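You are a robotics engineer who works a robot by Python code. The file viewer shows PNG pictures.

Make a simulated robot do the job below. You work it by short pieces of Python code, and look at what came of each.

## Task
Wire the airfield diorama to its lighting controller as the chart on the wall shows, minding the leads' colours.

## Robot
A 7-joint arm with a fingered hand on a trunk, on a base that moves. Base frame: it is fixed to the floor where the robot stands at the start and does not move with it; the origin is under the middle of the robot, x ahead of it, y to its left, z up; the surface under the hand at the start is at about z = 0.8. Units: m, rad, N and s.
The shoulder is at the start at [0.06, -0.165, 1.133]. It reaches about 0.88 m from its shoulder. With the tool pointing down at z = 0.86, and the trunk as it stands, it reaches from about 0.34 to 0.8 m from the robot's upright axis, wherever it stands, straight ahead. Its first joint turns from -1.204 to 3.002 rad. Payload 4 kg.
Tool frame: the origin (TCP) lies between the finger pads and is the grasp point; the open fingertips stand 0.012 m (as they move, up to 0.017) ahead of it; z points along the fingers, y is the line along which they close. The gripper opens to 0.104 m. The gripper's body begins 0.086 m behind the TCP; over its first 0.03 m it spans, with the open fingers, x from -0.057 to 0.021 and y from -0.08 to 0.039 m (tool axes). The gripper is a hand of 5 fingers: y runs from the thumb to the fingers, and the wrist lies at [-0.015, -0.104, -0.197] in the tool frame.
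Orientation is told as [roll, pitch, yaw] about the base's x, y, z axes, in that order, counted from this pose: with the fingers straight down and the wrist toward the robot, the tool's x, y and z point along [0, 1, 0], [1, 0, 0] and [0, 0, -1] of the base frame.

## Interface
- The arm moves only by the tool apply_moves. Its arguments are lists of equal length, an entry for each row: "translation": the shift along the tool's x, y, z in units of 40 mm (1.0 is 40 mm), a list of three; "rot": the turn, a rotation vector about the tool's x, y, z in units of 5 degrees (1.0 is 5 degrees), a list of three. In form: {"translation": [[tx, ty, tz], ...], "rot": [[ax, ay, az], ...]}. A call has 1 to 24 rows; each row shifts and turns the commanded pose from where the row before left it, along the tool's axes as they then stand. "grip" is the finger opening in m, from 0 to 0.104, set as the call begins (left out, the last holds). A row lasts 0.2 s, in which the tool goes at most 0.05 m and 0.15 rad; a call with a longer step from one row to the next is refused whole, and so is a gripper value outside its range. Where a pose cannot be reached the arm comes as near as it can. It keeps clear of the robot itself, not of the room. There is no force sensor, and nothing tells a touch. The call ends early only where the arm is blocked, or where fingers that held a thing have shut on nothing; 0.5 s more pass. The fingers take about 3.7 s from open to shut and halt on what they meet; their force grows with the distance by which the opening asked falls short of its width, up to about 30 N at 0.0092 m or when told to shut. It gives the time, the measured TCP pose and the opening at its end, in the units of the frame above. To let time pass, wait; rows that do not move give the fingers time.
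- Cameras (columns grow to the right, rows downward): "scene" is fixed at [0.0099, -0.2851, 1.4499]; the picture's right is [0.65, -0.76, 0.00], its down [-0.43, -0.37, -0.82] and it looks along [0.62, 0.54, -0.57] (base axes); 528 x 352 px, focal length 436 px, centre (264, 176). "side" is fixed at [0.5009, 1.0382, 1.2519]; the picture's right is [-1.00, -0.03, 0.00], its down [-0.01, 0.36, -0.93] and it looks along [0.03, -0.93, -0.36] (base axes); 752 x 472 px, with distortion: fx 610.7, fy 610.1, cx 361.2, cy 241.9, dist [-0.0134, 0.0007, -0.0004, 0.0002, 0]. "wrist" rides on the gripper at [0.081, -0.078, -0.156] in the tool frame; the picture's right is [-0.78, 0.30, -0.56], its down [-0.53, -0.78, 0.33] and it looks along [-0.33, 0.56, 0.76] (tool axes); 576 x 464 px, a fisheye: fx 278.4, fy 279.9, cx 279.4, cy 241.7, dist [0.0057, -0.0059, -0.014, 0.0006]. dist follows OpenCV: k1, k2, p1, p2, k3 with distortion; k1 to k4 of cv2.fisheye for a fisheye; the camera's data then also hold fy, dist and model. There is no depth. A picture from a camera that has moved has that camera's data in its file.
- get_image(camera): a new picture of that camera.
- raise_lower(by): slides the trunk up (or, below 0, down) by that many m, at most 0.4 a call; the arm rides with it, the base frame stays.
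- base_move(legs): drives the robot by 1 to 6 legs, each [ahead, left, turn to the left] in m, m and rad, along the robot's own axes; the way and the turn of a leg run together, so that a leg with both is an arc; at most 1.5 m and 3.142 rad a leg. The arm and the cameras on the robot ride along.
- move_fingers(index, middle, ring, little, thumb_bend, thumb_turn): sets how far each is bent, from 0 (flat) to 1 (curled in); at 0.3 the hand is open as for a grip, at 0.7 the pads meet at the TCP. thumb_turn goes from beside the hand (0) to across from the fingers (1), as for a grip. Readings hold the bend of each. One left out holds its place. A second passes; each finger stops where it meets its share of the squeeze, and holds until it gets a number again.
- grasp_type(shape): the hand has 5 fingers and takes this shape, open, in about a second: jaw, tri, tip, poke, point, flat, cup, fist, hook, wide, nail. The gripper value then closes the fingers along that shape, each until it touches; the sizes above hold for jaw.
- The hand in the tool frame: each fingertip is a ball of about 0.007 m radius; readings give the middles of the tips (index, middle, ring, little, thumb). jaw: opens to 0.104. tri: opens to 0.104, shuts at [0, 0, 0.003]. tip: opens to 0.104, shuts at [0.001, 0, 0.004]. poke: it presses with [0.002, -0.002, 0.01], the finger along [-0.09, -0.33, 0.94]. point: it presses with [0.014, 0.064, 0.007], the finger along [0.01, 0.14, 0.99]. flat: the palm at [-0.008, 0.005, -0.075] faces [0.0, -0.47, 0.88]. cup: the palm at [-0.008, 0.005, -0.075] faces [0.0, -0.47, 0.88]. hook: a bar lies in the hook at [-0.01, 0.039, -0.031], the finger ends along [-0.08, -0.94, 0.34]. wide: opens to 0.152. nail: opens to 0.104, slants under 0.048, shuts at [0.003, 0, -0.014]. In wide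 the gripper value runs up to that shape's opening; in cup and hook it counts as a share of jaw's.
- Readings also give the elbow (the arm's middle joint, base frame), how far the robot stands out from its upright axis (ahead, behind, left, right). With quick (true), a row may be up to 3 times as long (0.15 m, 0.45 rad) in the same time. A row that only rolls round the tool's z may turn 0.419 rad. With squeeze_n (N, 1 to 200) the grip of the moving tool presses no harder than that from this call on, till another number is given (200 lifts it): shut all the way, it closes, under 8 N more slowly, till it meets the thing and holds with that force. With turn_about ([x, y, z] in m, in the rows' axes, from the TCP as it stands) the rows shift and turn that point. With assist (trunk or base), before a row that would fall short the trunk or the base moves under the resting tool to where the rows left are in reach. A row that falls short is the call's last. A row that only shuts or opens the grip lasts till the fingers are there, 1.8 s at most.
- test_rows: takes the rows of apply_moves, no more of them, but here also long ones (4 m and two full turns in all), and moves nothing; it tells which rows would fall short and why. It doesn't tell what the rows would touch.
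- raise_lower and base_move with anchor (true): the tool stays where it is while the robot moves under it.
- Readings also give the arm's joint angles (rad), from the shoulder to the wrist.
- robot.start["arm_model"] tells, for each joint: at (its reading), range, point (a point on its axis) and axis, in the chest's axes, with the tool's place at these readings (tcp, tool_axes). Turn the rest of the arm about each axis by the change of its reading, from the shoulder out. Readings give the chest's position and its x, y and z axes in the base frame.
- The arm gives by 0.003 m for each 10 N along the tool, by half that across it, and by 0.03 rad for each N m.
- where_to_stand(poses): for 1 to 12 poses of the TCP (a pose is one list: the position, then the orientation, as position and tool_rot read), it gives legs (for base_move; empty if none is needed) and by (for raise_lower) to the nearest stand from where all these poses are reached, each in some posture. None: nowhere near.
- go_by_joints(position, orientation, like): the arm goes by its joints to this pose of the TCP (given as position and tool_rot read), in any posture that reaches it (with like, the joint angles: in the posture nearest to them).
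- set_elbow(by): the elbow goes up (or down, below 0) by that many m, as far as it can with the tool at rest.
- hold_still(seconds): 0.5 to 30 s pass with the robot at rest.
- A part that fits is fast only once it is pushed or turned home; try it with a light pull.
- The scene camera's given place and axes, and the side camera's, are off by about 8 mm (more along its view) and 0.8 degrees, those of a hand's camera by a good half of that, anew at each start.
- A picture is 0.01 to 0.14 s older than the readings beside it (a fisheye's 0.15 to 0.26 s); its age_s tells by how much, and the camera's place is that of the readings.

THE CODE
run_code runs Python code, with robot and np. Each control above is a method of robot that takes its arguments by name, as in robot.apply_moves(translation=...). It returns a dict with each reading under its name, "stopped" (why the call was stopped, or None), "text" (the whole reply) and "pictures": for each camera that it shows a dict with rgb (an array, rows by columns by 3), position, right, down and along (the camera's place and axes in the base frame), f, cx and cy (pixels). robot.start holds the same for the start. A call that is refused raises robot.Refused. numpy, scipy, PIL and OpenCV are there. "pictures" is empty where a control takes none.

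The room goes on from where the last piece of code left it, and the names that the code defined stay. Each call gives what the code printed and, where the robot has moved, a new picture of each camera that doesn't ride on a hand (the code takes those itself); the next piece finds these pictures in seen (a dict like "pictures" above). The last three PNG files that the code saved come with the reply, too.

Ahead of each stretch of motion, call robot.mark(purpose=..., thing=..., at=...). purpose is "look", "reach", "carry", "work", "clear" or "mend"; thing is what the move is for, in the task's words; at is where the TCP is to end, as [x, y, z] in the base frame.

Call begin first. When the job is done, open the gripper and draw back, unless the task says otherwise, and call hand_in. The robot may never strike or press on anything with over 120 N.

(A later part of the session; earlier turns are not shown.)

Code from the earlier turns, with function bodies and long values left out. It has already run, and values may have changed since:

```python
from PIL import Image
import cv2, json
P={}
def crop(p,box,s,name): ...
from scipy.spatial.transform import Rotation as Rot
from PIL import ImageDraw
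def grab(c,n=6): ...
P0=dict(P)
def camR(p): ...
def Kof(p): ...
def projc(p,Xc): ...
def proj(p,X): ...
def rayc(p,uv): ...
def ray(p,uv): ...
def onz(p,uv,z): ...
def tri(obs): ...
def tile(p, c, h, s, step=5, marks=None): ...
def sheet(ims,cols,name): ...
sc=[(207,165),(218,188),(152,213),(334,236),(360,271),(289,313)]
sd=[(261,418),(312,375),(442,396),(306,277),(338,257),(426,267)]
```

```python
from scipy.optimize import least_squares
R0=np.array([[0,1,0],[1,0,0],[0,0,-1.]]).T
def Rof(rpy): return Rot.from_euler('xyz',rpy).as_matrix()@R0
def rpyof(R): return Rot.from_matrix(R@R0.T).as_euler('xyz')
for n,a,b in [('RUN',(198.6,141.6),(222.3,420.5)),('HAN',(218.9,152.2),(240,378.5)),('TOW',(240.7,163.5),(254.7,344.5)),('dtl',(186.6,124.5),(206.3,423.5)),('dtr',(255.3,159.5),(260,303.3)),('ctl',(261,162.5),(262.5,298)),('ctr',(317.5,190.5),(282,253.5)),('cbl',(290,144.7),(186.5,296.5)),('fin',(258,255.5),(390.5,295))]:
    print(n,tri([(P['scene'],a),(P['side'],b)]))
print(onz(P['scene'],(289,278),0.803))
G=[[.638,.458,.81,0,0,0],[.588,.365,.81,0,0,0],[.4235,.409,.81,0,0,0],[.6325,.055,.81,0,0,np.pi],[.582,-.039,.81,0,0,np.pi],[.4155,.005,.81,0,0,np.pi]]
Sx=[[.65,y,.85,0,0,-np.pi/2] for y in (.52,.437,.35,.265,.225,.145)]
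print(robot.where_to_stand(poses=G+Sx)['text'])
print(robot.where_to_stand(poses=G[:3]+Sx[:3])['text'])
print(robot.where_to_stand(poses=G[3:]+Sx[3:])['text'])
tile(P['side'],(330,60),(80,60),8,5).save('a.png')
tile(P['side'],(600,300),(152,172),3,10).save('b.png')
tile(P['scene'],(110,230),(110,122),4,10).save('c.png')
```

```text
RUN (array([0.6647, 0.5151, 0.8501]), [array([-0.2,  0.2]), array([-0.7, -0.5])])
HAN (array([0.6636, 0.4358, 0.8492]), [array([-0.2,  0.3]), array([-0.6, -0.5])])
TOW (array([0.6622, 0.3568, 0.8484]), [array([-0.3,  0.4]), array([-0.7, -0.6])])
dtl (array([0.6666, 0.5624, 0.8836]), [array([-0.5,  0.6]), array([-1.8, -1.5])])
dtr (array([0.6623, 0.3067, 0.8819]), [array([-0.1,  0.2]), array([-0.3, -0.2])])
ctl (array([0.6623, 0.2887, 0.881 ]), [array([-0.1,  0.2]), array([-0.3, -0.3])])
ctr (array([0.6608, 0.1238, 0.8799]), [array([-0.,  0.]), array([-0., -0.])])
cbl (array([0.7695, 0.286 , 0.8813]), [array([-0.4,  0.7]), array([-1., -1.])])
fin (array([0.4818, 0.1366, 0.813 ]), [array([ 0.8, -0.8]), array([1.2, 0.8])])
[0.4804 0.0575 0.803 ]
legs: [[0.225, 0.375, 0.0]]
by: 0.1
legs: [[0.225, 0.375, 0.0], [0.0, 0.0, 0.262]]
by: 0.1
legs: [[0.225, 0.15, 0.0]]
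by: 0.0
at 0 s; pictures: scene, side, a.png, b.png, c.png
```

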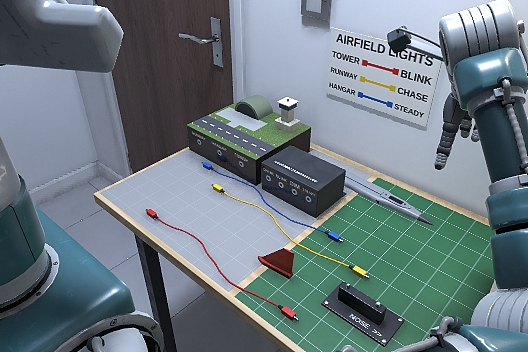

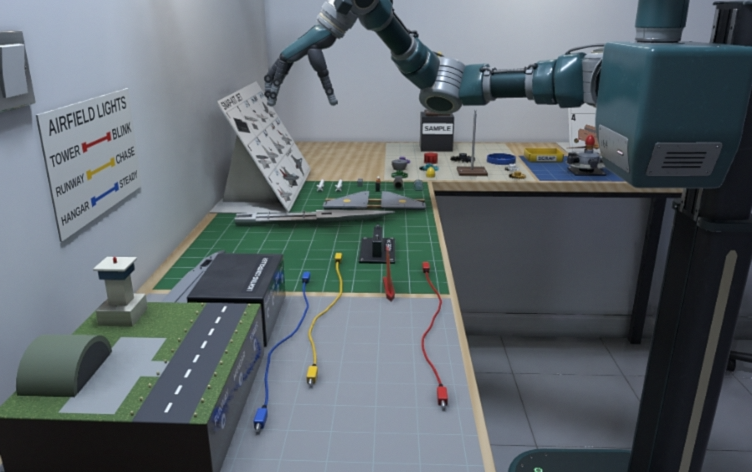

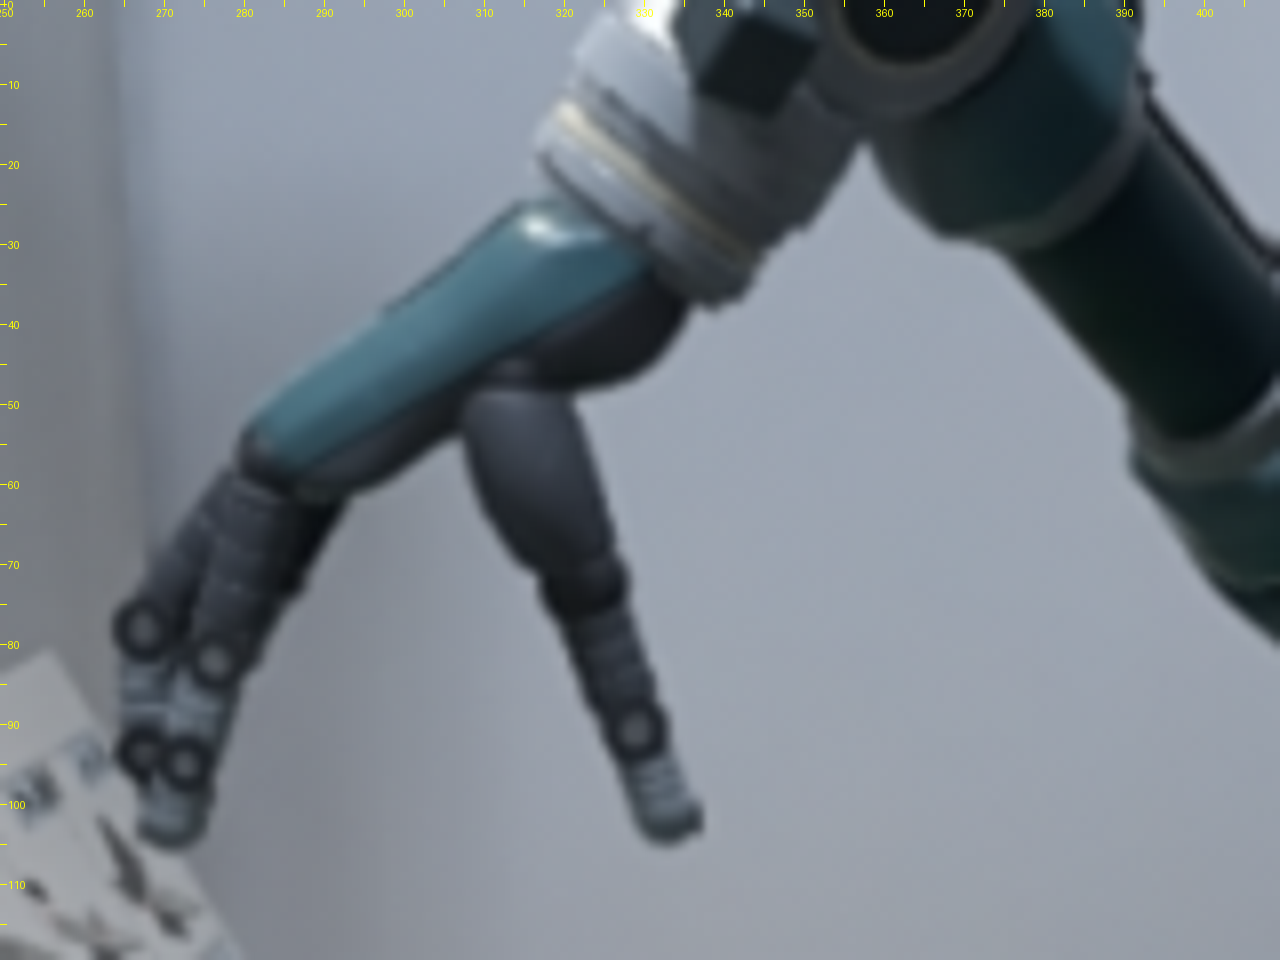

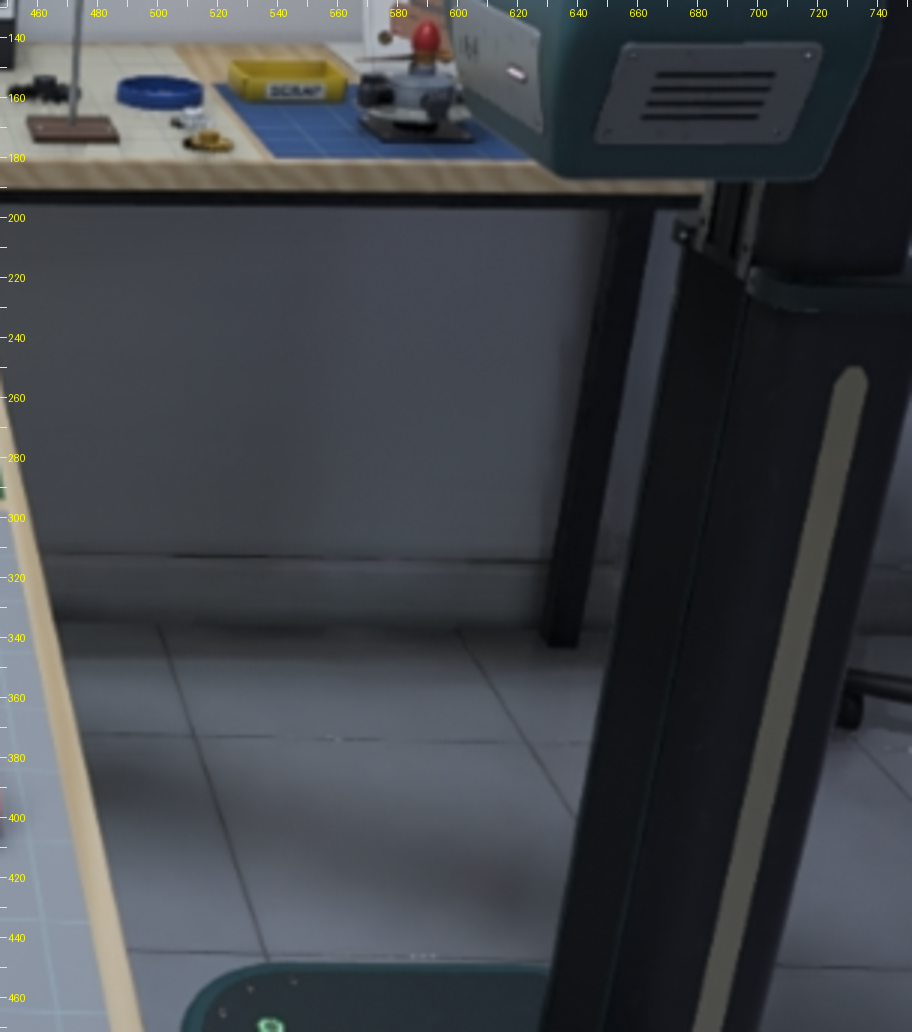

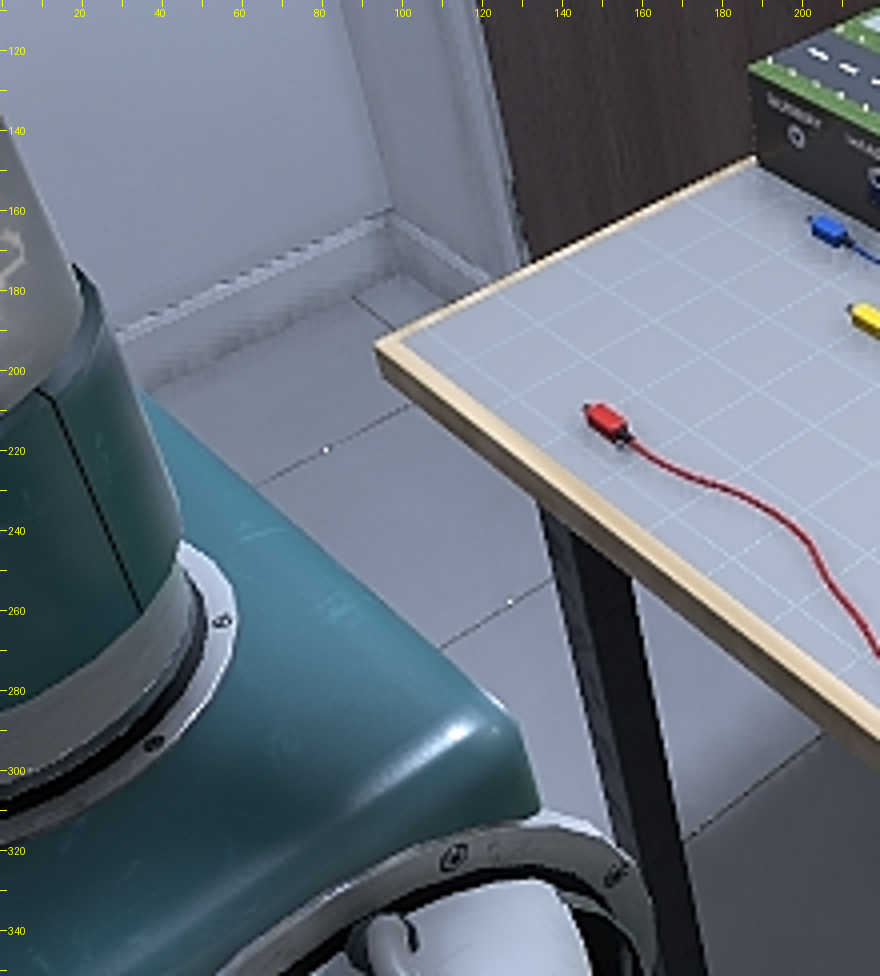

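```python
s=P['scene']
print('corner',onz(s,(93,194),.8), onz(s,(220,287),.8))
for uv in [(134,234),(154,312),(157,252),(176,350),(143,242)]:
    d=ray(s,uv); print(uv,[ (s['position']+d*(y-s['position'][1])/d[1]).round(3) for y in (.46,.5,.54)])
AM=robot.start['arm_model']; q0=np.array(AM['at']); QR=np.array(AM['range']); PT=np.array(AM['point']); AX=np.array(AM['axis']); AX/=np.linalg.norm(AX,axis=1)[:,None]
TA=np.array(AM['tool_axes']).T
def rod(a,t):
    K=np.array([[0,-a[2],a[1]],[a[2],0,-a[0]],[-a[1],a[0],0]]); return np.eye(3)+np.sin(t)*K+(1-np.cos(t))*K@K
def fk(q):
    R=np.eye(3);t=np.zeros(3);pts=[];axs=[]
    for i in range(7):
        pts.append(R@PT[i]+t);axs.append(R@AX[i])
        Ri=rod(AX[i],q[i]-q0[i]); t=t+R@(PT[i]-Ri@PT[i]); R=R@Ri
    return R@np.array(AM['tcp'])+t,R@TA,np.array(pts),np.array(axs)
def rv(R): return cv2.Rodrigues(np.ascontiguousarray(R))[0].ravel()
def Rv(v): return cv2.Rodrigues(np.array(v,float))[0]
qm=QR.mean(1);qh=(QR[:,1]-QR[:,0])/2
def ik(p,R,q,it=25,ns=0.15):
    q=q.copy()
    for k in range(it):
        pp,RR,pts,axs=fk(q); e=np.r_[p-pp,0.2*rv(R@RR.T)]
        J=np.r_[np.cross(axs,pp-pts).T,0.2*axs.T]
        Ji=J.T@np.linalg.inv(J@J.T+1e-4*np.eye(6))
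        g=-((q-qm)/qh)**5*(ns if k<it-4 else 0)
        dq=Ji@e+(np.eye(7)-Ji@J)@g
        dq*=min(1,.3/max(1e-9,abs(dq).max()))
        q=np.clip(q+dq,QR[:,0],QR[:,1])
    return q,np.linalg.norm(e),pts
def evalstand(bx,by,h,dz,verbose=False):
    Rc=Rot.from_euler('z',h).as_matrix();c=np.array([bx,by,1.1324+dz])
    seq=[G[1],Sx[0],G[4],Sx[3],G[3],Sx[5],G[0],Sx[1],G[5],Sx[4],G[2],Sx[2]]
    q=q0.copy(); p,R,_,_=fk(q); p=Rc@p+c; yaw=h; worst=9
    for g in seq:
        y1=-np.pi if g[5]>3 else g[5]; p1=np.array(g[:3])
        for t in np.linspace(0,1,6)[1:]:
            q,e,pts=ik(Rc.T@(p+(p1-p)*t-c),Rc.T@Rof([0,0,yaw+(y1-yaw)*t]),q,8 if t<1 else 16)
        p=p1;yaw=y1
        m=np.minimum(q-QR[:,0],QR[:,1]-q); m[3]=min(q[3]-.4,QR[3,1]-q[3]); mm=m.min()-e*20; worst=min(worst,mm)
        if verbose: print(np.round(g[:2],2),round(y1,1),q.round(2),round(e,4),round(mm,2),(Rc@pts[3]+c).round(2))
    return worst
res=[]
for bx,by,h in [(.14,.35,0),(.14,.42,0),(.14,.5,0),(.3,.23,0),(.25,.23,0),(.28,.2,.3),(.25,.2,.6),(.2,.22,.8),(.1,.35,.5),(.12,.3,.8),(.14,.3,1.57)]:
    for dz in (0,.1,.2):
        print(bx,by,h,dz,round(evalstand(bx,by,h,dz),2))
```

```text
corner [0.3804 0.5896 0.8   ] [0.379  0.1447 0.8   ]
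(134, 234) [array([0.395, 0.46 , 0.736]), array([0.416, 0.5  , 0.697]), array([0.436, 0.54 , 0.659])]
(154, 312) [array([0.401, 0.46 , 0.438]), array([0.422, 0.5  , 0.383]), array([0.443, 0.54 , 0.329])]
(157, 252) [array([0.446, 0.46 , 0.637]), array([0.47 , 0.5  , 0.593]), array([0.493, 0.54 , 0.55 ])]
(176, 350) [array([0.446, 0.46 , 0.206]), array([0.469, 0.5  , 0.139]), array([0.493, 0.54 , 0.073])]
(143, 242) [array([0.413, 0.46 , 0.696]), array([0.435, 0.5  , 0.656]), array([0.457, 0.54 , 0.615])]
0.14 0.35 0 0 -3.44
0.14 0.35 0 0.1 -2.87
0.14 0.35 0 0.2 -3.96
0.14 0.42 0 0 -2.16
0.14 0.42 0 0.1 -2.01
0.14 0.42 0 0.2 -0.09
0.14 0.5 0 0 -1.81
0.14 0.5 0 0.1 -1.69
0.14 0.5 0 0.2 -0.83
0.3 0.23 0 0 -7.09
0.3 0.23 0 0.1 -4.12
0.3 0.23 0 0.2 -5.05
0.25 0.23 0 0 -6.38
0.25 0.23 0 0.1 -4.64
0.25 0.23 0 0.2 -6.19
0.28 0.2 0.3 0 -9.27
0.28 0.2 0.3 0.1 -5.49
0.28 0.2 0.3 0.2 -3.16
0.25 0.2 0.6 0 -11.03
0.25 0.2 0.6 0.1 -5.37
0.25 0.2 0.6 0.2 -1.87
0.2 0.22 0.8 0 -12.85
0.2 0.22 0.8 0.1 -5.77
0.2 0.22 0.8 0.2 -2.56
0.1 0.35 0.5 0 -2.42
0.1 0.35 0.5 0.1 -1.97
0.1 0.35 0.5 0.2 -0.08
0.12 0.3 0.8 0 -2.52
0.12 0.3 0.8 0.1 -4.71
0.12 0.3 0.8 0.2 -0.85
0.14 0.3 1.57 0 -3.99
0.14 0.3 1.57 0.1 -4.31
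0.14 0.3 1.57 0.2 -3.18
at 0 s; pictures: none, as the robot has not moved
```

```python
for a in [(.14,.42,0,.2),(.1,.35,.5,.2),(.14,.42,0,.26),(.14,.42,0,.15)]:
    print(a); evalstand(*a,verbose=True)
```

```text
(0.14, 0.42, 0, 0.2)
[0.59 0.36] 0 [ 0.5   0.62 -1.29  1.79  0.03 -1.15  1.33] 0.0 0.72 [0.34 0.07 1.08]
[0.65 0.52] -1.6 [ 0.73 -0.4  -0.81  0.64 -0.16 -1.88  2.33] 0.0002 -0.0 [0.41 0.4  1.11]
[ 0.58 -0.04] -3.1 [ 0.77  0.35  0.51  0.45 -0.47 -1.83  2.59] 0.0 0.05 [0.43 0.13 1.12]
[0.65 0.26] -1.6 [ 0.31 -0.19 -0.1   1.38 -0.81 -1.76  1.59] 0.0 0.21 [0.32 0.32 1.02]
[0.63 0.06] -3.1 [ 0.93  0.17  0.91  0.31 -0.93 -1.77  2.72] 0.0 -0.09 [0.47 0.18 1.14]
[0.65 0.14] -1.6 [ 0.32 -0.19  0.26  1.44 -0.89 -1.55  1.31] 0.0 0.21 [0.32 0.32 1.02]
[0.64 0.46] 0 [ 0.17  0.03 -0.62  1.53 -0.27 -1.14  0.7 ] 0.0 0.43 [0.27 0.26 1.  ]
[0.65 0.44] -1.6 [ 0.47 -0.35 -0.41  1.02 -0.68 -1.89  1.98] 0.0 0.05 [0.36 0.38 1.06]
[0.42 0.  ] -3.1 [ 0.45 -0.16  1.12  1.47 -1.05 -1.86  2.01] 0.0 0.15 [0.35 0.29 1.03]
[0.65 0.22] -1.6 [ 0.3  -0.24  0.07  1.41 -0.9  -1.66  1.46] 0.0 0.16 [0.32 0.34 1.02]
[0.42 0.41] 0 [-0.39  0.29 -0.71  2.06 -0.52 -1.13  0.86] 0.0 0.45 [0.09 0.17 1.02]
[0.65 0.35] -1.6 [ 0.36 -0.28 -0.23  1.25 -0.81 -1.83  1.76] 0.0 0.12 [0.33 0.36 1.04]
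(0.1, 0.35, 0.5, 0.2)
[0.59 0.36] 0 [ 0.39  0.89 -1.15  1.85  0.06 -1.23  1.68] 0.0 0.67 [0.43 0.06 1.13]
[0.65 0.52] -1.6 [ 0.79 -0.04 -0.6   0.71 -0.01 -1.95  2.44] 0.0 0.06 [0.44 0.38 1.11]
[ 0.58 -0.04] -3.1 [ 0.31  0.53  0.84  0.84 -0.21 -2.01  2.62] 0.004 -0.08 [0.41 0.12 1.07]
[0.65 0.26] -1.6 [ 0.32 -0.13  0.39  1.47 -0.89 -1.77  1.58] 0.0 0.24 [0.32 0.32 1.02]
[0.63 0.06] -3.1 [ 0.82  0.29  1.53  0.77 -1.26 -1.78  2.5 ] 0.0 0.23 [0.49 0.24 1.12]
[0.65 0.14] -1.6 [ 0.55 -0.29  1.08  1.56 -1.2  -1.3   1.15] 0.0 0.11 [0.35 0.39 1.06]
[0.64 0.46] 0 [ 0.08 -0.02 -0.08  1.58 -0.39 -1.14  0.65] 0.0 0.38 [0.27 0.27 1.  ]
[0.65 0.44] -1.6 [ 0.53 -0.26  0.2   1.09 -0.92 -1.85  1.93] 0.0 0.14 [0.35 0.4  1.06]
[0.42 0.  ] -3.1 [ 0.53 -0.03  1.67  1.61 -1.13 -1.78  1.93] 0.0 0.23 [0.38 0.31 1.04]
[0.65 0.22] -1.6 [ 0.48 -0.34  0.84  1.52 -1.2  -1.45  1.34] 0.0 0.06 [0.32 0.4  1.05]
[0.42 0.41] 0 [-0.48  0.09 -0.38  2.06 -0.62 -1.19  0.98] 0.0 0.45 [0.12 0.15 1.02]
[0.65 0.35] -1.6 [ 0.4  -0.2   0.28  1.33 -0.93 -1.82  1.73] 0.0 0.19 [0.33 0.36 1.03]
(0.14, 0.42, 0, 0.26)
[0.59 0.36] 0 [ 0.43  0.55 -1.27  1.6  -0.06 -1.01  1.35] 0.0 0.92 [0.33 0.1  1.12]
[0.65 0.52] -1.6 [ 0.83 -0.4  -0.78  0.17 -0.14 -1.57  2.41] 0.0983 -2.2 [0.43 0.4  1.2 ]
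[ 0.58 -0.04] -3.1 [ 0.86  0.42  0.07  0.07 -0.05 -1.56  2.71] 0.0212 -0.76 [0.41 0.12 1.17]
[0.65 0.26] -1.6 [ 2.97  0.33 -0.06  0.03 -0.57  2.01  0.47] 1.3361 -27.09 [0.23 0.15 1.71]
[0.63 0.06] -3.1 [ 2.97 -0.4  -1.23  0.03 -1.73  1.91 -3.  ] 1.2851 -26.07 [0.24 0.41 1.69]
[0.65 0.14] -1.6 [ 2.97 -0.4  -0.76  0.03 -1.24  1.79 -3.  ] 1.2824 -26.01 [0.23 0.4  1.7 ]
[0.64 0.46] 0 [ 2.97 -0.4  -1.25  0.03 -1.71  1.34 -3.  ] 1.17 -23.76 [0.24 0.41 1.69]
[0.65 0.44] -1.6 [ 2.91 -0.4  -1.59  0.03 -2.03  1.49 -3.  ] 1.1556 -23.48 [0.26 0.41 1.69]
[0.42 0.  ] -3.1 [ 2.97 -0.4  -0.53  0.03 -0.97  2.01 -3.  ] 1.2425 -25.21 [0.23 0.4  1.7 ]
[0.65 0.22] -1.6 [ 2.97 -0.4  -0.85  0.03 -1.3   2.01 -3.  ] 1.1908 -24.18 [0.24 0.4  1.7 ]
[0.42 0.41] 0 [ 2.97 -0.4  -1.19  0.03 -1.62  1.36 -3.  ] 1.1638 -23.64 [0.24 0.41 1.69]
[0.65 0.35] -1.6 [ 2.73 -0.4  -1.65  0.03 -2.06  1.29 -3.  ] 1.1429 -23.22 [0.31 0.41 1.68]
(0.14, 0.42, 0, 0.15)
[0.59 0.36] 0 [ 0.58  0.67 -1.3   1.93  0.11 -1.26  1.32] 0.0 0.58 [0.35 0.06 1.05]
[0.65 0.52] -1.6 [ 0.73 -0.36 -0.81  0.84 -0.17 -2.01  2.28] 0.0142 -0.28 [0.42 0.39 1.06]
[ 0.58 -0.04] -3.1 [ 0.85  0.16  1.03  0.75 -1.1  -1.88  2.33] 0.0 0.13 [0.45 0.19 1.07]
[0.65 0.26] -1.6 [ 0.33 -0.3   0.    1.5  -0.96 -1.79  1.42] 0.0 0.1 [0.32 0.36 0.98]
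[0.63 0.06] -3.1 [ 0.95  0.    1.12  0.69 -1.22 -1.87  2.5 ] 0.0 0.14 [0.48 0.24 1.09]
[0.65 0.14] -1.6 [ 0.37 -0.27  0.32  1.56 -0.97 -1.6   1.17] 0.0 0.14 [0.33 0.34 0.98]
[0.64 0.46] 0 [ 0.18  0.01 -0.59  1.67 -0.25 -1.28  0.62] 0.0 0.41 [0.27 0.26 0.95]
[0.65 0.44] -1.6 [ 0.47 -0.38 -0.37  1.17 -0.77 -2.    1.86] 0.0 0.01 [0.35 0.39 1.01]
[0.42 0.  ] -3.1 [ 0.6  -0.22  1.24  1.61 -1.25 -1.83  1.85] 0.0 0.18 [0.39 0.31 1.01]
[0.65 0.22] -1.6 [ 0.33 -0.26  0.07  1.53 -0.94 -1.75  1.35] 0.0 0.14 [0.32 0.34 0.98]
[0.42 0.41] 0 [-0.4   0.26 -0.7   2.22 -0.5  -1.26  0.75] 0.0 0.3 [0.08 0.18 0.97]
[0.65 0.35] -1.6 [ 0.37 -0.32 -0.2   1.38 -0.89 -1.92  1.63] 0.0 0.08 [0.33 0.37 0.99]
at 0 s; pictures: none, as the robot has not moved
```

```python
def legclear(bx,by,h):
    best=9
    for c in [(.415,.495),(.415,.555),(.475,.495),(.475,.555),(.415,.525),(.445,.495)]:
        v=Rot.from_euler('z',-h).as_matrix()[:2,:2]@(np.array(c)-[bx,by]); d=np.abs(v)-.18
        best=min(best,np.linalg.norm(np.maximum(d,0))-.06)
    return best
def evalseq(bx,by,h,dz,seq,verbose=False,qs=None):
    Rc=Rot.from_euler('z',h).as_matrix();c=np.array([bx,by,1.1324+dz])
    q=q0.copy(); p,R,_,_=fk(q); p=Rc@p+c; yaw=h; worst=9
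    for g in seq:
        y1=-np.pi if g[5]>3 else g[5]; p1=np.array(g[:3])
        for t in np.linspace(0,1,5)[1:]:
            q,e,pts=ik(Rc.T@(p+(p1-p)*t-c),Rc.T@Rof([0,0,yaw+(y1-yaw)*t]),q,5 if t<1 else 14)
        p=p1;yaw=y1
        m=np.minimum(q-QR[:,0],QR[:,1]-q); m[3]=min(q[3]-.5,QR[3,1]-q[3]); mm=m.min()-e*20; worst=min(worst,mm)
        if verbose: print(np.round(g[:2],2),round(y1,1),q.round(2),round(e,4),round(mm,2),(Rc@pts[3]+c).round(2))
        if worst<-.3 and not verbose: break
    return worst
s1=[G[1],Sx[0],G[0],Sx[1]]
s2=[[.57,.16,.81,0,0,np.pi],Sx[3],[.63,.09,.81,0,0,np.pi],Sx[5],G[5],Sx[4],G[2],Sx[2]]
r1=[];r2=[]
import itertools,time
t0=time.time()
for by,h,dz in itertools.product((.3,.36,.42,.48,.54,.6,.66),(0,.2,.4,.6),(.16,.19,.22)):
    bx=max(b for b in np.arange(0,.3,.01) if legclear(b,by,h)>.03)
    r1.append((evalseq(bx,by,h,dz,s1),evalseq(bx,by,h,dz,s2),bx,by,h,dz))
    if time.time()-t0>100:break
r1=np.array(r1); print(len(r1))
print(r1[np.argsort(-r1[:,0])[:14]]);print(r1[np.argsort(-r1[:,1])[:14]]);print(r1[np.argsort(-r1[:,:2].min(1))[:8]])
```

```text
84
[[ 0.2693 -0.6057  0.09    0.66    0.6     0.22  ]
 [ 0.2521 -0.5381  0.09    0.66    0.6     0.19  ]
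 [ 0.232  -2.0038  0.09    0.66    0.6     0.16  ]
 [ 0.135  -0.4176  0.07    0.6     0.6     0.22  ]
 [ 0.1249 -0.7214  0.08    0.66    0.4     0.22  ]
 [ 0.107  -0.7068  0.14    0.66    0.      0.22  ]
 [ 0.0952 -1.8058  0.07    0.6     0.6     0.19  ]
 [ 0.0888 -0.5085  0.14    0.48    0.      0.22  ]
 [ 0.0843 -0.8223  0.11    0.66    0.2     0.22  ]
 [ 0.083  -1.5413  0.14    0.6     0.      0.22  ]
 [ 0.0792 -0.617   0.14    0.54    0.      0.22  ]
 [ 0.0667 -0.4657  0.08    0.66    0.4     0.19  ]
 [ 0.0653 -0.356   0.08    0.6     0.4     0.22  ]
 [ 0.0634 -1.2461  0.07    0.6     0.6     0.16  ]]
[[ 0.0653 -0.356   0.08    0.6     0.4     0.22  ]
 [ 0.0197 -0.3954  0.08    0.66    0.4     0.16  ]
 [ 0.0002 -0.4139  0.11    0.66    0.2     0.19  ]
 [ 0.135  -0.4176  0.07    0.6     0.6     0.22  ]
 [-0.0457 -0.4394  0.14    0.54    0.      0.19  ]
 [ 0.0667 -0.4657  0.08    0.66    0.4     0.19  ]
 [-0.0384 -0.491   0.07    0.54    0.6     0.19  ]
 [ 0.0888 -0.5085  0.14    0.48    0.      0.22  ]
 [ 0.0176 -0.5257  0.13    0.54    0.2     0.22  ]
 [ 0.2521 -0.5381  0.09    0.66    0.6     0.19  ]
 [ 0.006  -0.5559  0.1     0.54    0.4     0.22  ]
 [ 0.2693 -0.6057  0.09    0.66    0.6     0.22  ]
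 [ 0.0792 -0.617   0.14    0.54    0.      0.22  ]
 [-0.2445 -0.6474  0.07    0.54    0.6     0.16  ]]
[[ 0.0653 -0.356   0.08    0.6     0.4     0.22  ]
 [ 0.0197 -0.3954  0.08    0.66    0.4     0.16  ]
 [ 0.0002 -0.4139  0.11    0.66    0.2     0.19  ]
 [ 0.135  -0.4176  0.07    0.6     0.6     0.22  ]
 [-0.0457 -0.4394  0.14    0.54    0.      0.19  ]
 [ 0.0667 -0.4657  0.08    0.66    0.4     0.19  ]
 [-0.0384 -0.491   0.07    0.54    0.6     0.19  ]
 [ 0.0888 -0.5085  0.14    0.48    0.      0.22  ]]
at 0 s; pictures: none, as the robot has not moved
```

```python
from scipy.optimize import minimize
def Rx(a):return Rv([a,0,0])
def Ry(a):return Rv([0,a,0])
def Rz(a):return Rv([0,0,a])
LO=QR[:,0].copy();LO[3]=.35;HI=QR[:,1]
def bestq(p,R,qi):
    def eq(x):
        pp,RR,_,_=fk(x[:7]); return np.r_[pp-p,.2*rv(RR@R.T)]
    def jeq(x):
        pp,RR,pts,axs=fk(x[:7]); return np.c_[np.r_[np.cross(axs,pp-pts).T,.2*axs.T],np.zeros(6)]
    A=np.r_[np.c_[np.eye(7),-np.ones(7)],np.c_[-np.eye(7),-np.ones(7)]];b=np.r_[-LO,HI]
    r=minimize(lambda x:-x[7],np.r_[qi,0],jac=lambda x:-np.eye(8)[7],constraints=[dict(type='eq',fun=eq,jac=jeq),dict(type='ineq',fun=lambda x:A@x+b,jac=lambda x:A)],method='SLSQP',options=dict(maxiter=25,ftol=1e-4))
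    return r.x[:7],r.x[7]-30*np.linalg.norm(eq(r.x))
RI=Rx(.4)@Rz(-np.pi/2)@R0
qL=np.array([.3,.4,-1,1.7,0,-1.1,1.]);qS=np.array([.4,0,-.3,1.2,-.6,-1.6,1.8]);qRr=np.array([.8,.1,1.1,.9,-1.1,-1.8,2.3])
TS=[([.588,.365,.81],R0,qL),([.65,.515,.85],RI,qS),([.638,.458,.81],R0,qL),([.57,.16,.81],Rz(np.pi)@R0,qRr),([.65,.265,.85],RI,qS),([.63,.08,.81],Rz(np.pi)@R0,qRr),([.63,.08,.87],Rz(np.pi)@R0,qRr),([.65,.145,.85],RI,qS),([.415,.005,.81],Rz(np.pi)@R0,qRr),([.415,.005,.88],Rz(np.pi)@R0,qRr),([.42,.41,.81],R0,qL)]
for st in [(.14,.36,0,.16),(.14,.36,0,.19),(.14,.36,0,.22),(.14,.42,0,.16),(.14,.42,0,.19),(.14,.3,0,.19),(.13,.36,.2,.19),(.2,.27,.5,.2),(.25,.22,.5,.22)]:
    Rc=Rz(st[2]);c=np.array([st[0],st[1],1.1324+st[3]])
    print(st,round(legclear(*st[:3]),3),np.round([bestq(Rc.T@(p-c),Rc.T@R,q)[1] for p,R,q in TS],2))
```

```text
(0.14, 0.36, 0, 0.16) 0.035 [ 0.68  0.29  0.63 -0.03  0.13  0.17  0.09  0.2   0.07  0.03  0.43]
(0.14, 0.36, 0, 0.19) 0.035 [0.76 0.27 0.61 0.01 0.19 0.23 0.13 0.26 0.1  0.04 0.51]
(0.14, 0.36, 0, 0.22) 0.035 [0.82 0.23 0.58 0.06 0.25 0.18 0.17 0.32 0.13 0.06 0.61]
(0.14, 0.42, 0, 0.16) 0.035 [0.61 0.09 0.7  0.04 0.16 0.31 0.22 0.25 0.18 0.15 0.32]
(0.14, 0.42, 0, 0.19) 0.035 [0.69 0.16 0.77 0.08 0.22 0.22 0.25 0.3  0.21 0.16 0.42]
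(0.14, 0.3, 0, 0.19) 0.036 [ 0.68  0.03  0.43 -0.04  0.17  0.14  0.04  0.22  0.01 -0.06  0.56]
(0.13, 0.36, 0.2, 0.19) 0.066 [0.69 0.16 0.72 0.08 0.2  0.42 0.37 0.27 0.17 0.14 0.47]
(0.2, 0.27, 0.5, 0.2) 0.057 [ 0.59  0.11  0.59 -0.02  0.14  0.2   0.16  0.2   0.02  0.3   0.52]
(0.25, 0.22, 0.5, 0.22) 0.037 [ 0.6   0.14  0.53 -0.09  0.15  0.05 -0.    0.2  -0.08  0.15  0.43]
at 0 s; pictures: none, as the robot has not moved
```

```python
qS2=np.array([.8,-.1,-.9,1.,.3,-1.5,2.3])
TS[1]=(TS[1][0],RI,qS2)
for st in [(.14,.42,0),(.14,.46,0),(.12,.40,.2),(.12,.44,.2),(.13,.38,.3),(.15,.35,.4),(.13,.39,.4)]:
  for dz in (.19,.22,.25):
    Rc=Rz(st[2]);c=np.array([st[0],st[1],1.1324+dz])
    print(st,dz,round(legclear(*st[:3]),3),np.round([bestq(Rc.T@(p-c),Rc.T@R,q)[1] for p,R,q in TS],2))
```

```text
(0.14, 0.42, 0) 0.19 0.035 [0.69 0.34 0.77 0.08 0.22 0.22 0.25 0.3  0.21 0.16 0.42]
(0.14, 0.42, 0) 0.22 0.035 [ 0.78  0.39  0.74  0.13  0.28 -0.1   0.31  0.36  0.24  0.18  0.51]
(0.14, 0.42, 0) 0.25 0.035 [ 0.88  0.38  0.71  0.19  0.34 -0.67  0.22  0.42  0.27  0.2   0.62]
(0.14, 0.46, 0) 0.19 0.035 [0.67 0.35 0.87 0.14 0.24 0.03 0.4  0.34 0.29 0.25 0.37]
(0.14, 0.46, 0) 0.22 0.035 [ 0.76  0.39  0.84  0.19  0.3  -0.51  0.26  0.39  0.32  0.27  0.47]
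(0.14, 0.46, 0) 0.25 0.035 [      0.86       0.45       0.81       0.25       0.37 -257603.18       0.03       0.46       0.35       0.29       0.57]
(0.12, 0.4, 0.2) 0.19 0.068 [0.67 0.32 0.76 0.15 0.23 0.35 0.46 0.31 0.27 0.25 0.41]
(0.12, 0.4, 0.2) 0.22 0.068 [0.76 0.37 0.88 0.19 0.29 0.15 0.48 0.37 0.29 0.26 0.51]
(0.12, 0.4, 0.2) 0.25 0.068 [ 8.6000e-01  4.3000e-01  8.4000e-01  2.4000e-01  3.5000e-01 -2.7062e+12  3.5000e-01  4.2000e-01  3.2000e-01  2.7000e-01  6.1000e-01]
(0.12, 0.44, 0.2) 0.19 0.06 [0.64 0.33 0.8  0.22 0.25 0.21 0.49 0.35 0.49 0.49 0.36]
(0.12, 0.44, 0.2) 0.22 0.06 [ 0.73  0.37  0.87  0.26  0.31 -0.12  0.38  0.4   0.5   0.49  0.46]
(0.12, 0.44, 0.2) 0.25 0.06 [ 8.3000e-01  4.2000e-01  9.4000e-01  3.1000e-01  3.7000e-01 -3.5436e+13  2.1000e-01  4.6000e-01  4.2000e-01  4.9000e-01  5.6000e-01]
(0.13, 0.38, 0.3) 0.19 0.066 [0.62 0.27 0.73 0.15 0.21 0.51 0.47 0.3  0.28 0.44 0.4 ]
(0.13, 0.38, 0.3) 0.22 0.066 [0.71 0.32 0.79 0.18 0.27 0.41 0.48 0.35 0.29 0.43 0.5 ]
(0.13, 0.38, 0.3) 0.25 0.066 [0.81 0.38 0.86 0.23 0.33 0.22 0.51 0.4  0.31 0.27 0.6 ]
(0.15, 0.35, 0.4) 0.19 0.061 [0.57 0.22 0.68 0.11 0.19 0.48 0.45 0.26 0.41 0.44 0.41]
(0.15, 0.35, 0.4) 0.22 0.061 [0.66 0.27 0.74 0.15 0.24 0.5  0.46 0.31 0.41 0.42 0.51]
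(0.15, 0.35, 0.4) 0.25 0.061 [0.76 0.32 0.8  0.19 0.3  0.52 0.48 0.37 0.26 0.41 0.61]
(0.13, 0.39, 0.4) 0.19 0.063 [0.57 0.25 0.74 0.22 0.23 0.52 0.53 0.32 0.49 0.52 0.36]
(0.13, 0.39, 0.4) 0.22 0.063 [0.66 0.3  0.81 0.25 0.28 0.46 0.52 0.36 0.49 0.5  0.46]
(0.13, 0.39, 0.4) 0.25 0.063 [0.76 0.35 0.87 0.29 0.33 0.29 0.52 0.41 0.49 0.5  0.57]
at 0 s; pictures: none, as the robot has not moved
```

```python
from scipy.interpolate import PchipInterpolator
ST={'r':robot.start}; VIEWS=[]
def upd(r,show=True):
    ST['r']=r
    if show: print('stopped:',r['stopped'],'| t',r['t'],'pos',r['position'],'rot',r['tool_rot'],'grip',r['grip_width'],'q',r['joint angles'])
    return r
def cur(): return np.array(ST['r']['position']),Rof(ST['r']['tool_rot'])
def mkrows(wps,v=.04,w=.12,start=None,ease=True,nmax=24):
    p,R=start or cur()
    ps=[p]+[np.array(a,float) for a,b in wps]; Rs=[R]+[b for a,b in wps]
    d=[max(np.linalg.norm(ps[i+1]-ps[i])/v,np.linalg.norm(rv(Rs[i].T@Rs[i+1]))/w,1e-3) for i in range(len(wps))]
    s=np.r_[0,np.cumsum(d)]
    qs=[Rot.from_matrix(x).as_quat() for x in Rs]
    for i in range(1,len(qs)):
        if qs[i]@qs[i-1]<0: qs[i]=-qs[i]
    fp=PchipInterpolator(s,np.array(ps));fq=PchipInterpolator(s,np.array(qs))
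    u=np.linspace(0,s[-1],400); Pu=fp(u);Qu=Rot.from_quat(fq(u))
    dd=np.maximum(np.linalg.norm(np.diff(Pu,axis=0),axis=1)/v,(Qu[:-1].inv()*Qu[1:]).magnitude()/w)+1e-9; L=np.r_[0,np.cumsum(dd)]
    n=max(1,int(np.ceil(L[-1]+(1 if ease and L[-1]>1 else 0)-1e-6)))
    wt=np.ones(n)
    if ease and n>2: wt[0]=wt[-1]=.5
    uu=np.interp(np.cumsum(wt)/wt.sum()*L[-1],L,u)
    T=[];A=[]
    for x in uu:
        p1=fp(x);R1=Rot.from_quat(fq(x)).as_matrix()
        T.append((R.T@(p1-p)/.04).tolist());A.append((Rot.from_matrix(R.T@R1).as_rotvec()/np.radians(5)).tolist());p,R=p1,R1
    return T,A
def go(wps,v=.04,w=.12,test=True,ease=True,**kw):
    T,A=mkrows(wps,v,w,ease=ease); assert len(T)<=24,len(T)
    r=robot.apply_moves(translation=T,rot=A,**kw); return upd(r)
def tst(wps,v=.04,w=.12):
    T,A=mkrows(wps,v,w); print(len(T),robot.test_rows(translation=T,rot=A)['text'])
def snap(name,n=4,cams=('wrist','side','scene')):
    V={c:grab(c,n) for c in cams}; V['r']={k:v for k,v in ST['r'].items() if k!='pictures'}; V['name']=name; VIEWS.append(V); return V
VIEWS.append(dict(P0,r={k:v for k,v in robot.start.items() if k!='pictures'},name='start'))
robot.mark(purpose='reach',thing='yellow lead, left plug',at=[.588,.365,.812])
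r=upd(robot.grasp_type(shape='tri')); print(r['fingertips'],r['bend'])
r=upd(robot.raise_lower(by=.22,anchor=True)); print(r['text'])
V=snap('raised')
W=[([.39,-.21,1.0],Rz(-.4)@R0)]
tst(W)
tile(V['side'],(330,60),(80,60),8,5).save('a.png')
```

```text
stopped: None | t 0.9 pos [0.6516, -0.136, 1.0945] rot [0.003, 0.001, 0.0] grip 0.1022 q [1.419, 0.536, -0.815, 1.51, 0.878, -1.745, 0.648]
[[0.0078, 0.0579, 0.0036], [-0.0095, 0.0591, 0.0036], [-0.0247, -0.0081, -0.0498], [-0.0365, -0.0101, -0.0544], [-0.0001, -0.0594, 0.0022]] [0.31, 0.3, 0.92, 0.92, 0.3, 0.97]
stopped: None | t 4.8 pos [0.6506, -0.1343, 1.0934] rot [0.003, 0.001, 0.0] grip 0.1022 q [1.009, 0.621, -0.922, 1.609, 0.672, -1.381, 0.75]
t: 4.8
position: [0.6506, -0.1343, 1.0934]
tool_rot: [0.003, 0.001, 0.0]
grip_width: 0.1022
shape: tri
bend: [0.31, 0.3, 0.95, 0.96, 0.3, 0.97]
fingertips: [[0.0078, 0.0579, 0.0036], [-0.0095, 0.0591, 0.0036], [-0.0252, -0.0062, -0.0547], [-0.036, -0.008, -0.0617], [0.0, -0.0594, 0.0022]]
joint angles: [1.009, 0.621, -0.922, 1.609, 0.672, -1.381, 0.75]
elbow: [0.3067, -0.3521, 1.21]
trunk travel left (down, up): [-0.848, 0.062]
robot x, y, heading: [-0.0006, -0.0007, 0.004]
stands out: [0.726, 0.24, 0.24, 0.434]
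chest position: [0.0046, -0.0042, 1.3526]
chest axes: [[1.0, 0.0, -0.0029], [0.0, 1.0, 0.0024], [0.0029, -0.0024, 1.0]]
9 every row is in reach
fingertips at the last pose, as now bent (base frame): [[0.445, -0.225, 0.998], [0.439, -0.241, 0.997], [0.372, -0.23, 1.056], [0.367, -0.24, 1.063], [0.333, -0.186, 0.998]]
at 5 s; pictures: scene, side, a.png
```

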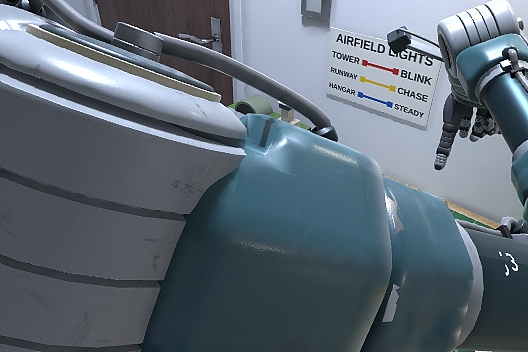

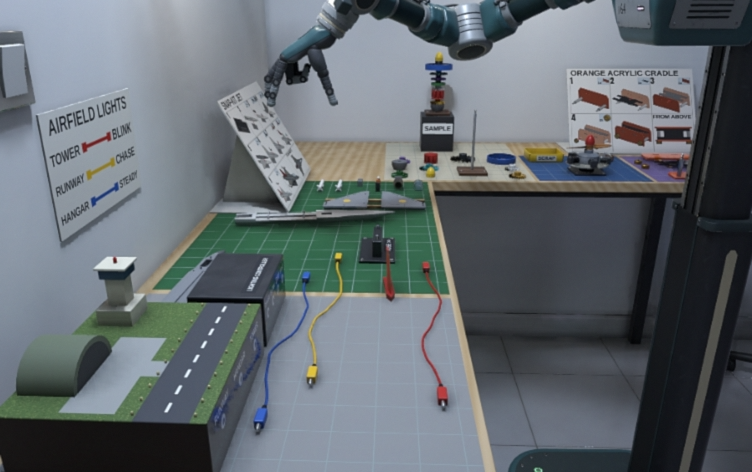

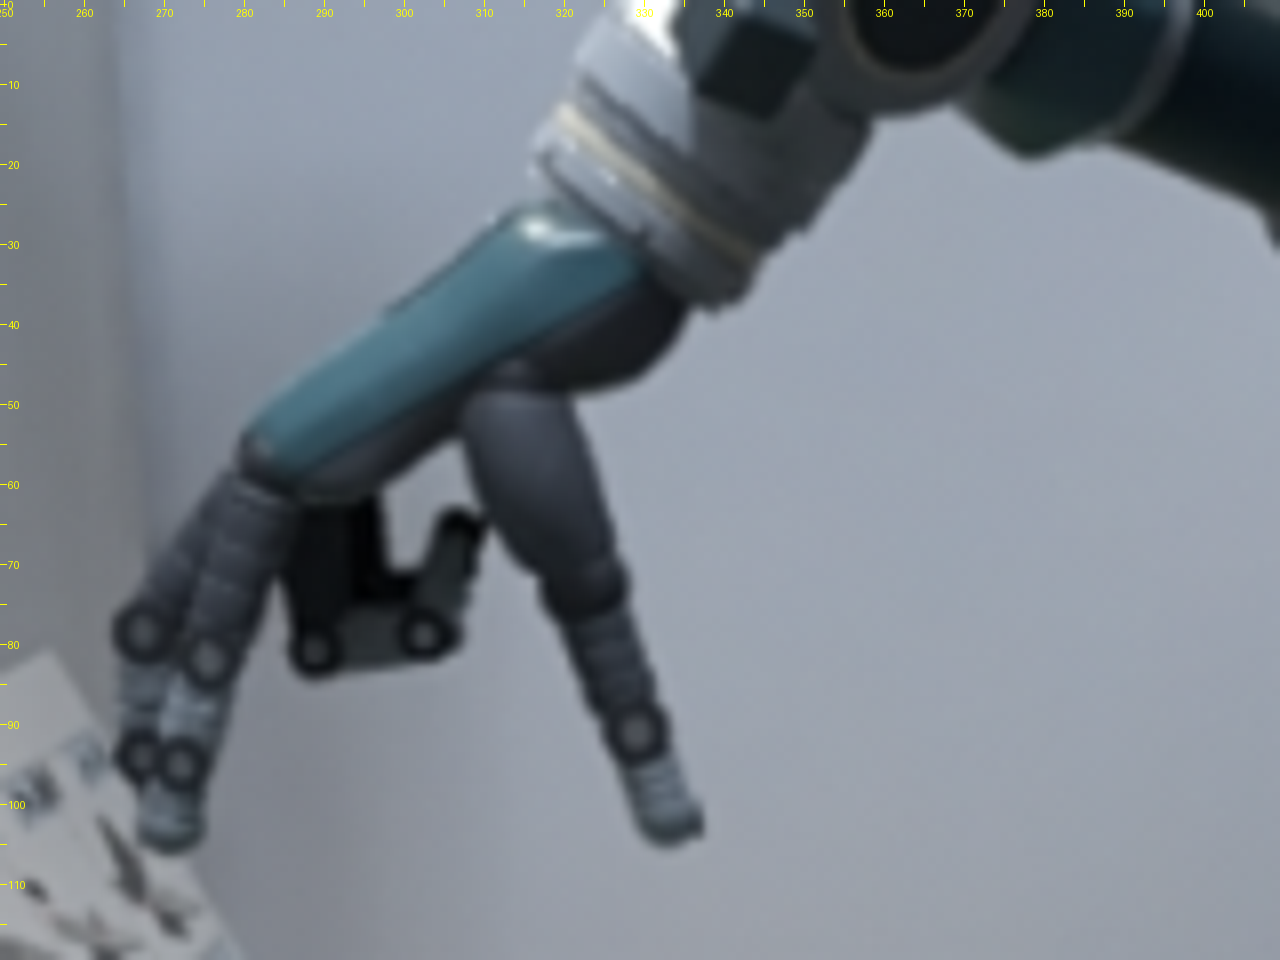

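```python
r=go([([.39,-.21,.97],Rz(-.4)@R0)],grip=.03); print(r['fingertips'])
V=snap('in')
r=upd(robot.base_move(legs=[[.104,.18,.4]])); print(r['text'])
V=snap('half')
crop(V['wrist'],(0,0,576,464),2,'a.png')
crop(VIEWS[-2]['wrist'],(0,0,576,464),2,'b.png')
p,R=cur(); tips=p+np.array(r['fingertips'])@R.T
tile(V['side'],proj(V['side'],p+[0,0,.04])[0],(60,60),8,5,marks=proj(V['side'],tips)).save('c.png')
```

```text
stopped: None | t 7.5 pos [0.3874, -0.2115, 0.971] rot [-0.001, -0.006, -0.394] grip 0.029 q [0.351, 1.098, -0.974, 2.358, 0.201, -1.497, 1.55]
[[0.0089, 0.0216, 0.004], [-0.009, 0.0216, 0.0048], [-0.0252, -0.0062, -0.0547], [-0.0367, -0.0074, -0.0624], [-0.0006, -0.0228, 0.0031]]
stopped: None | t 9.8 pos [0.5037, 0.1478, 0.9712] rot [-0.003, 0.001, -0.013] grip 0.029 q [0.354, 1.091, -0.972, 2.356, 0.208, -1.511, 1.552]
t: 9.8
position: [0.5037, 0.1478, 0.9712]
tool_rot: [-0.003, 0.001, -0.013]
grip_width: 0.029
shape: tri
bend: [0.58, 0.59, 0.95, 0.96, 0.59, 1.0]
fingertips: [[0.0089, 0.0216, 0.004], [-0.009, 0.0216, 0.0048], [-0.0252, -0.0062, -0.0547], [-0.0367, -0.0074, -0.0624], [-0.0006, -0.0228, 0.0031]]
joint angles: [0.354, 1.091, -0.972, 2.356, 0.208, -1.511, 1.552]
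elbow: [0.3622, -0.1805, 1.1958]
trunk travel left (down, up): [-0.848, 0.062]
robot x, y, heading: [0.0661, 0.194, 0.392]
stands out: [0.442, 0.24, 0.24, 0.534]
chest position: [0.0679, 0.1903, 1.3525]
chest axes: [[0.9242, 0.3818, -0.0013], [-0.3818, 0.9242, 0.0031], [0.0023, -0.0024, 1.0]]
at 10 s; pictures: scene, side, a.png, b.png, c.png
```

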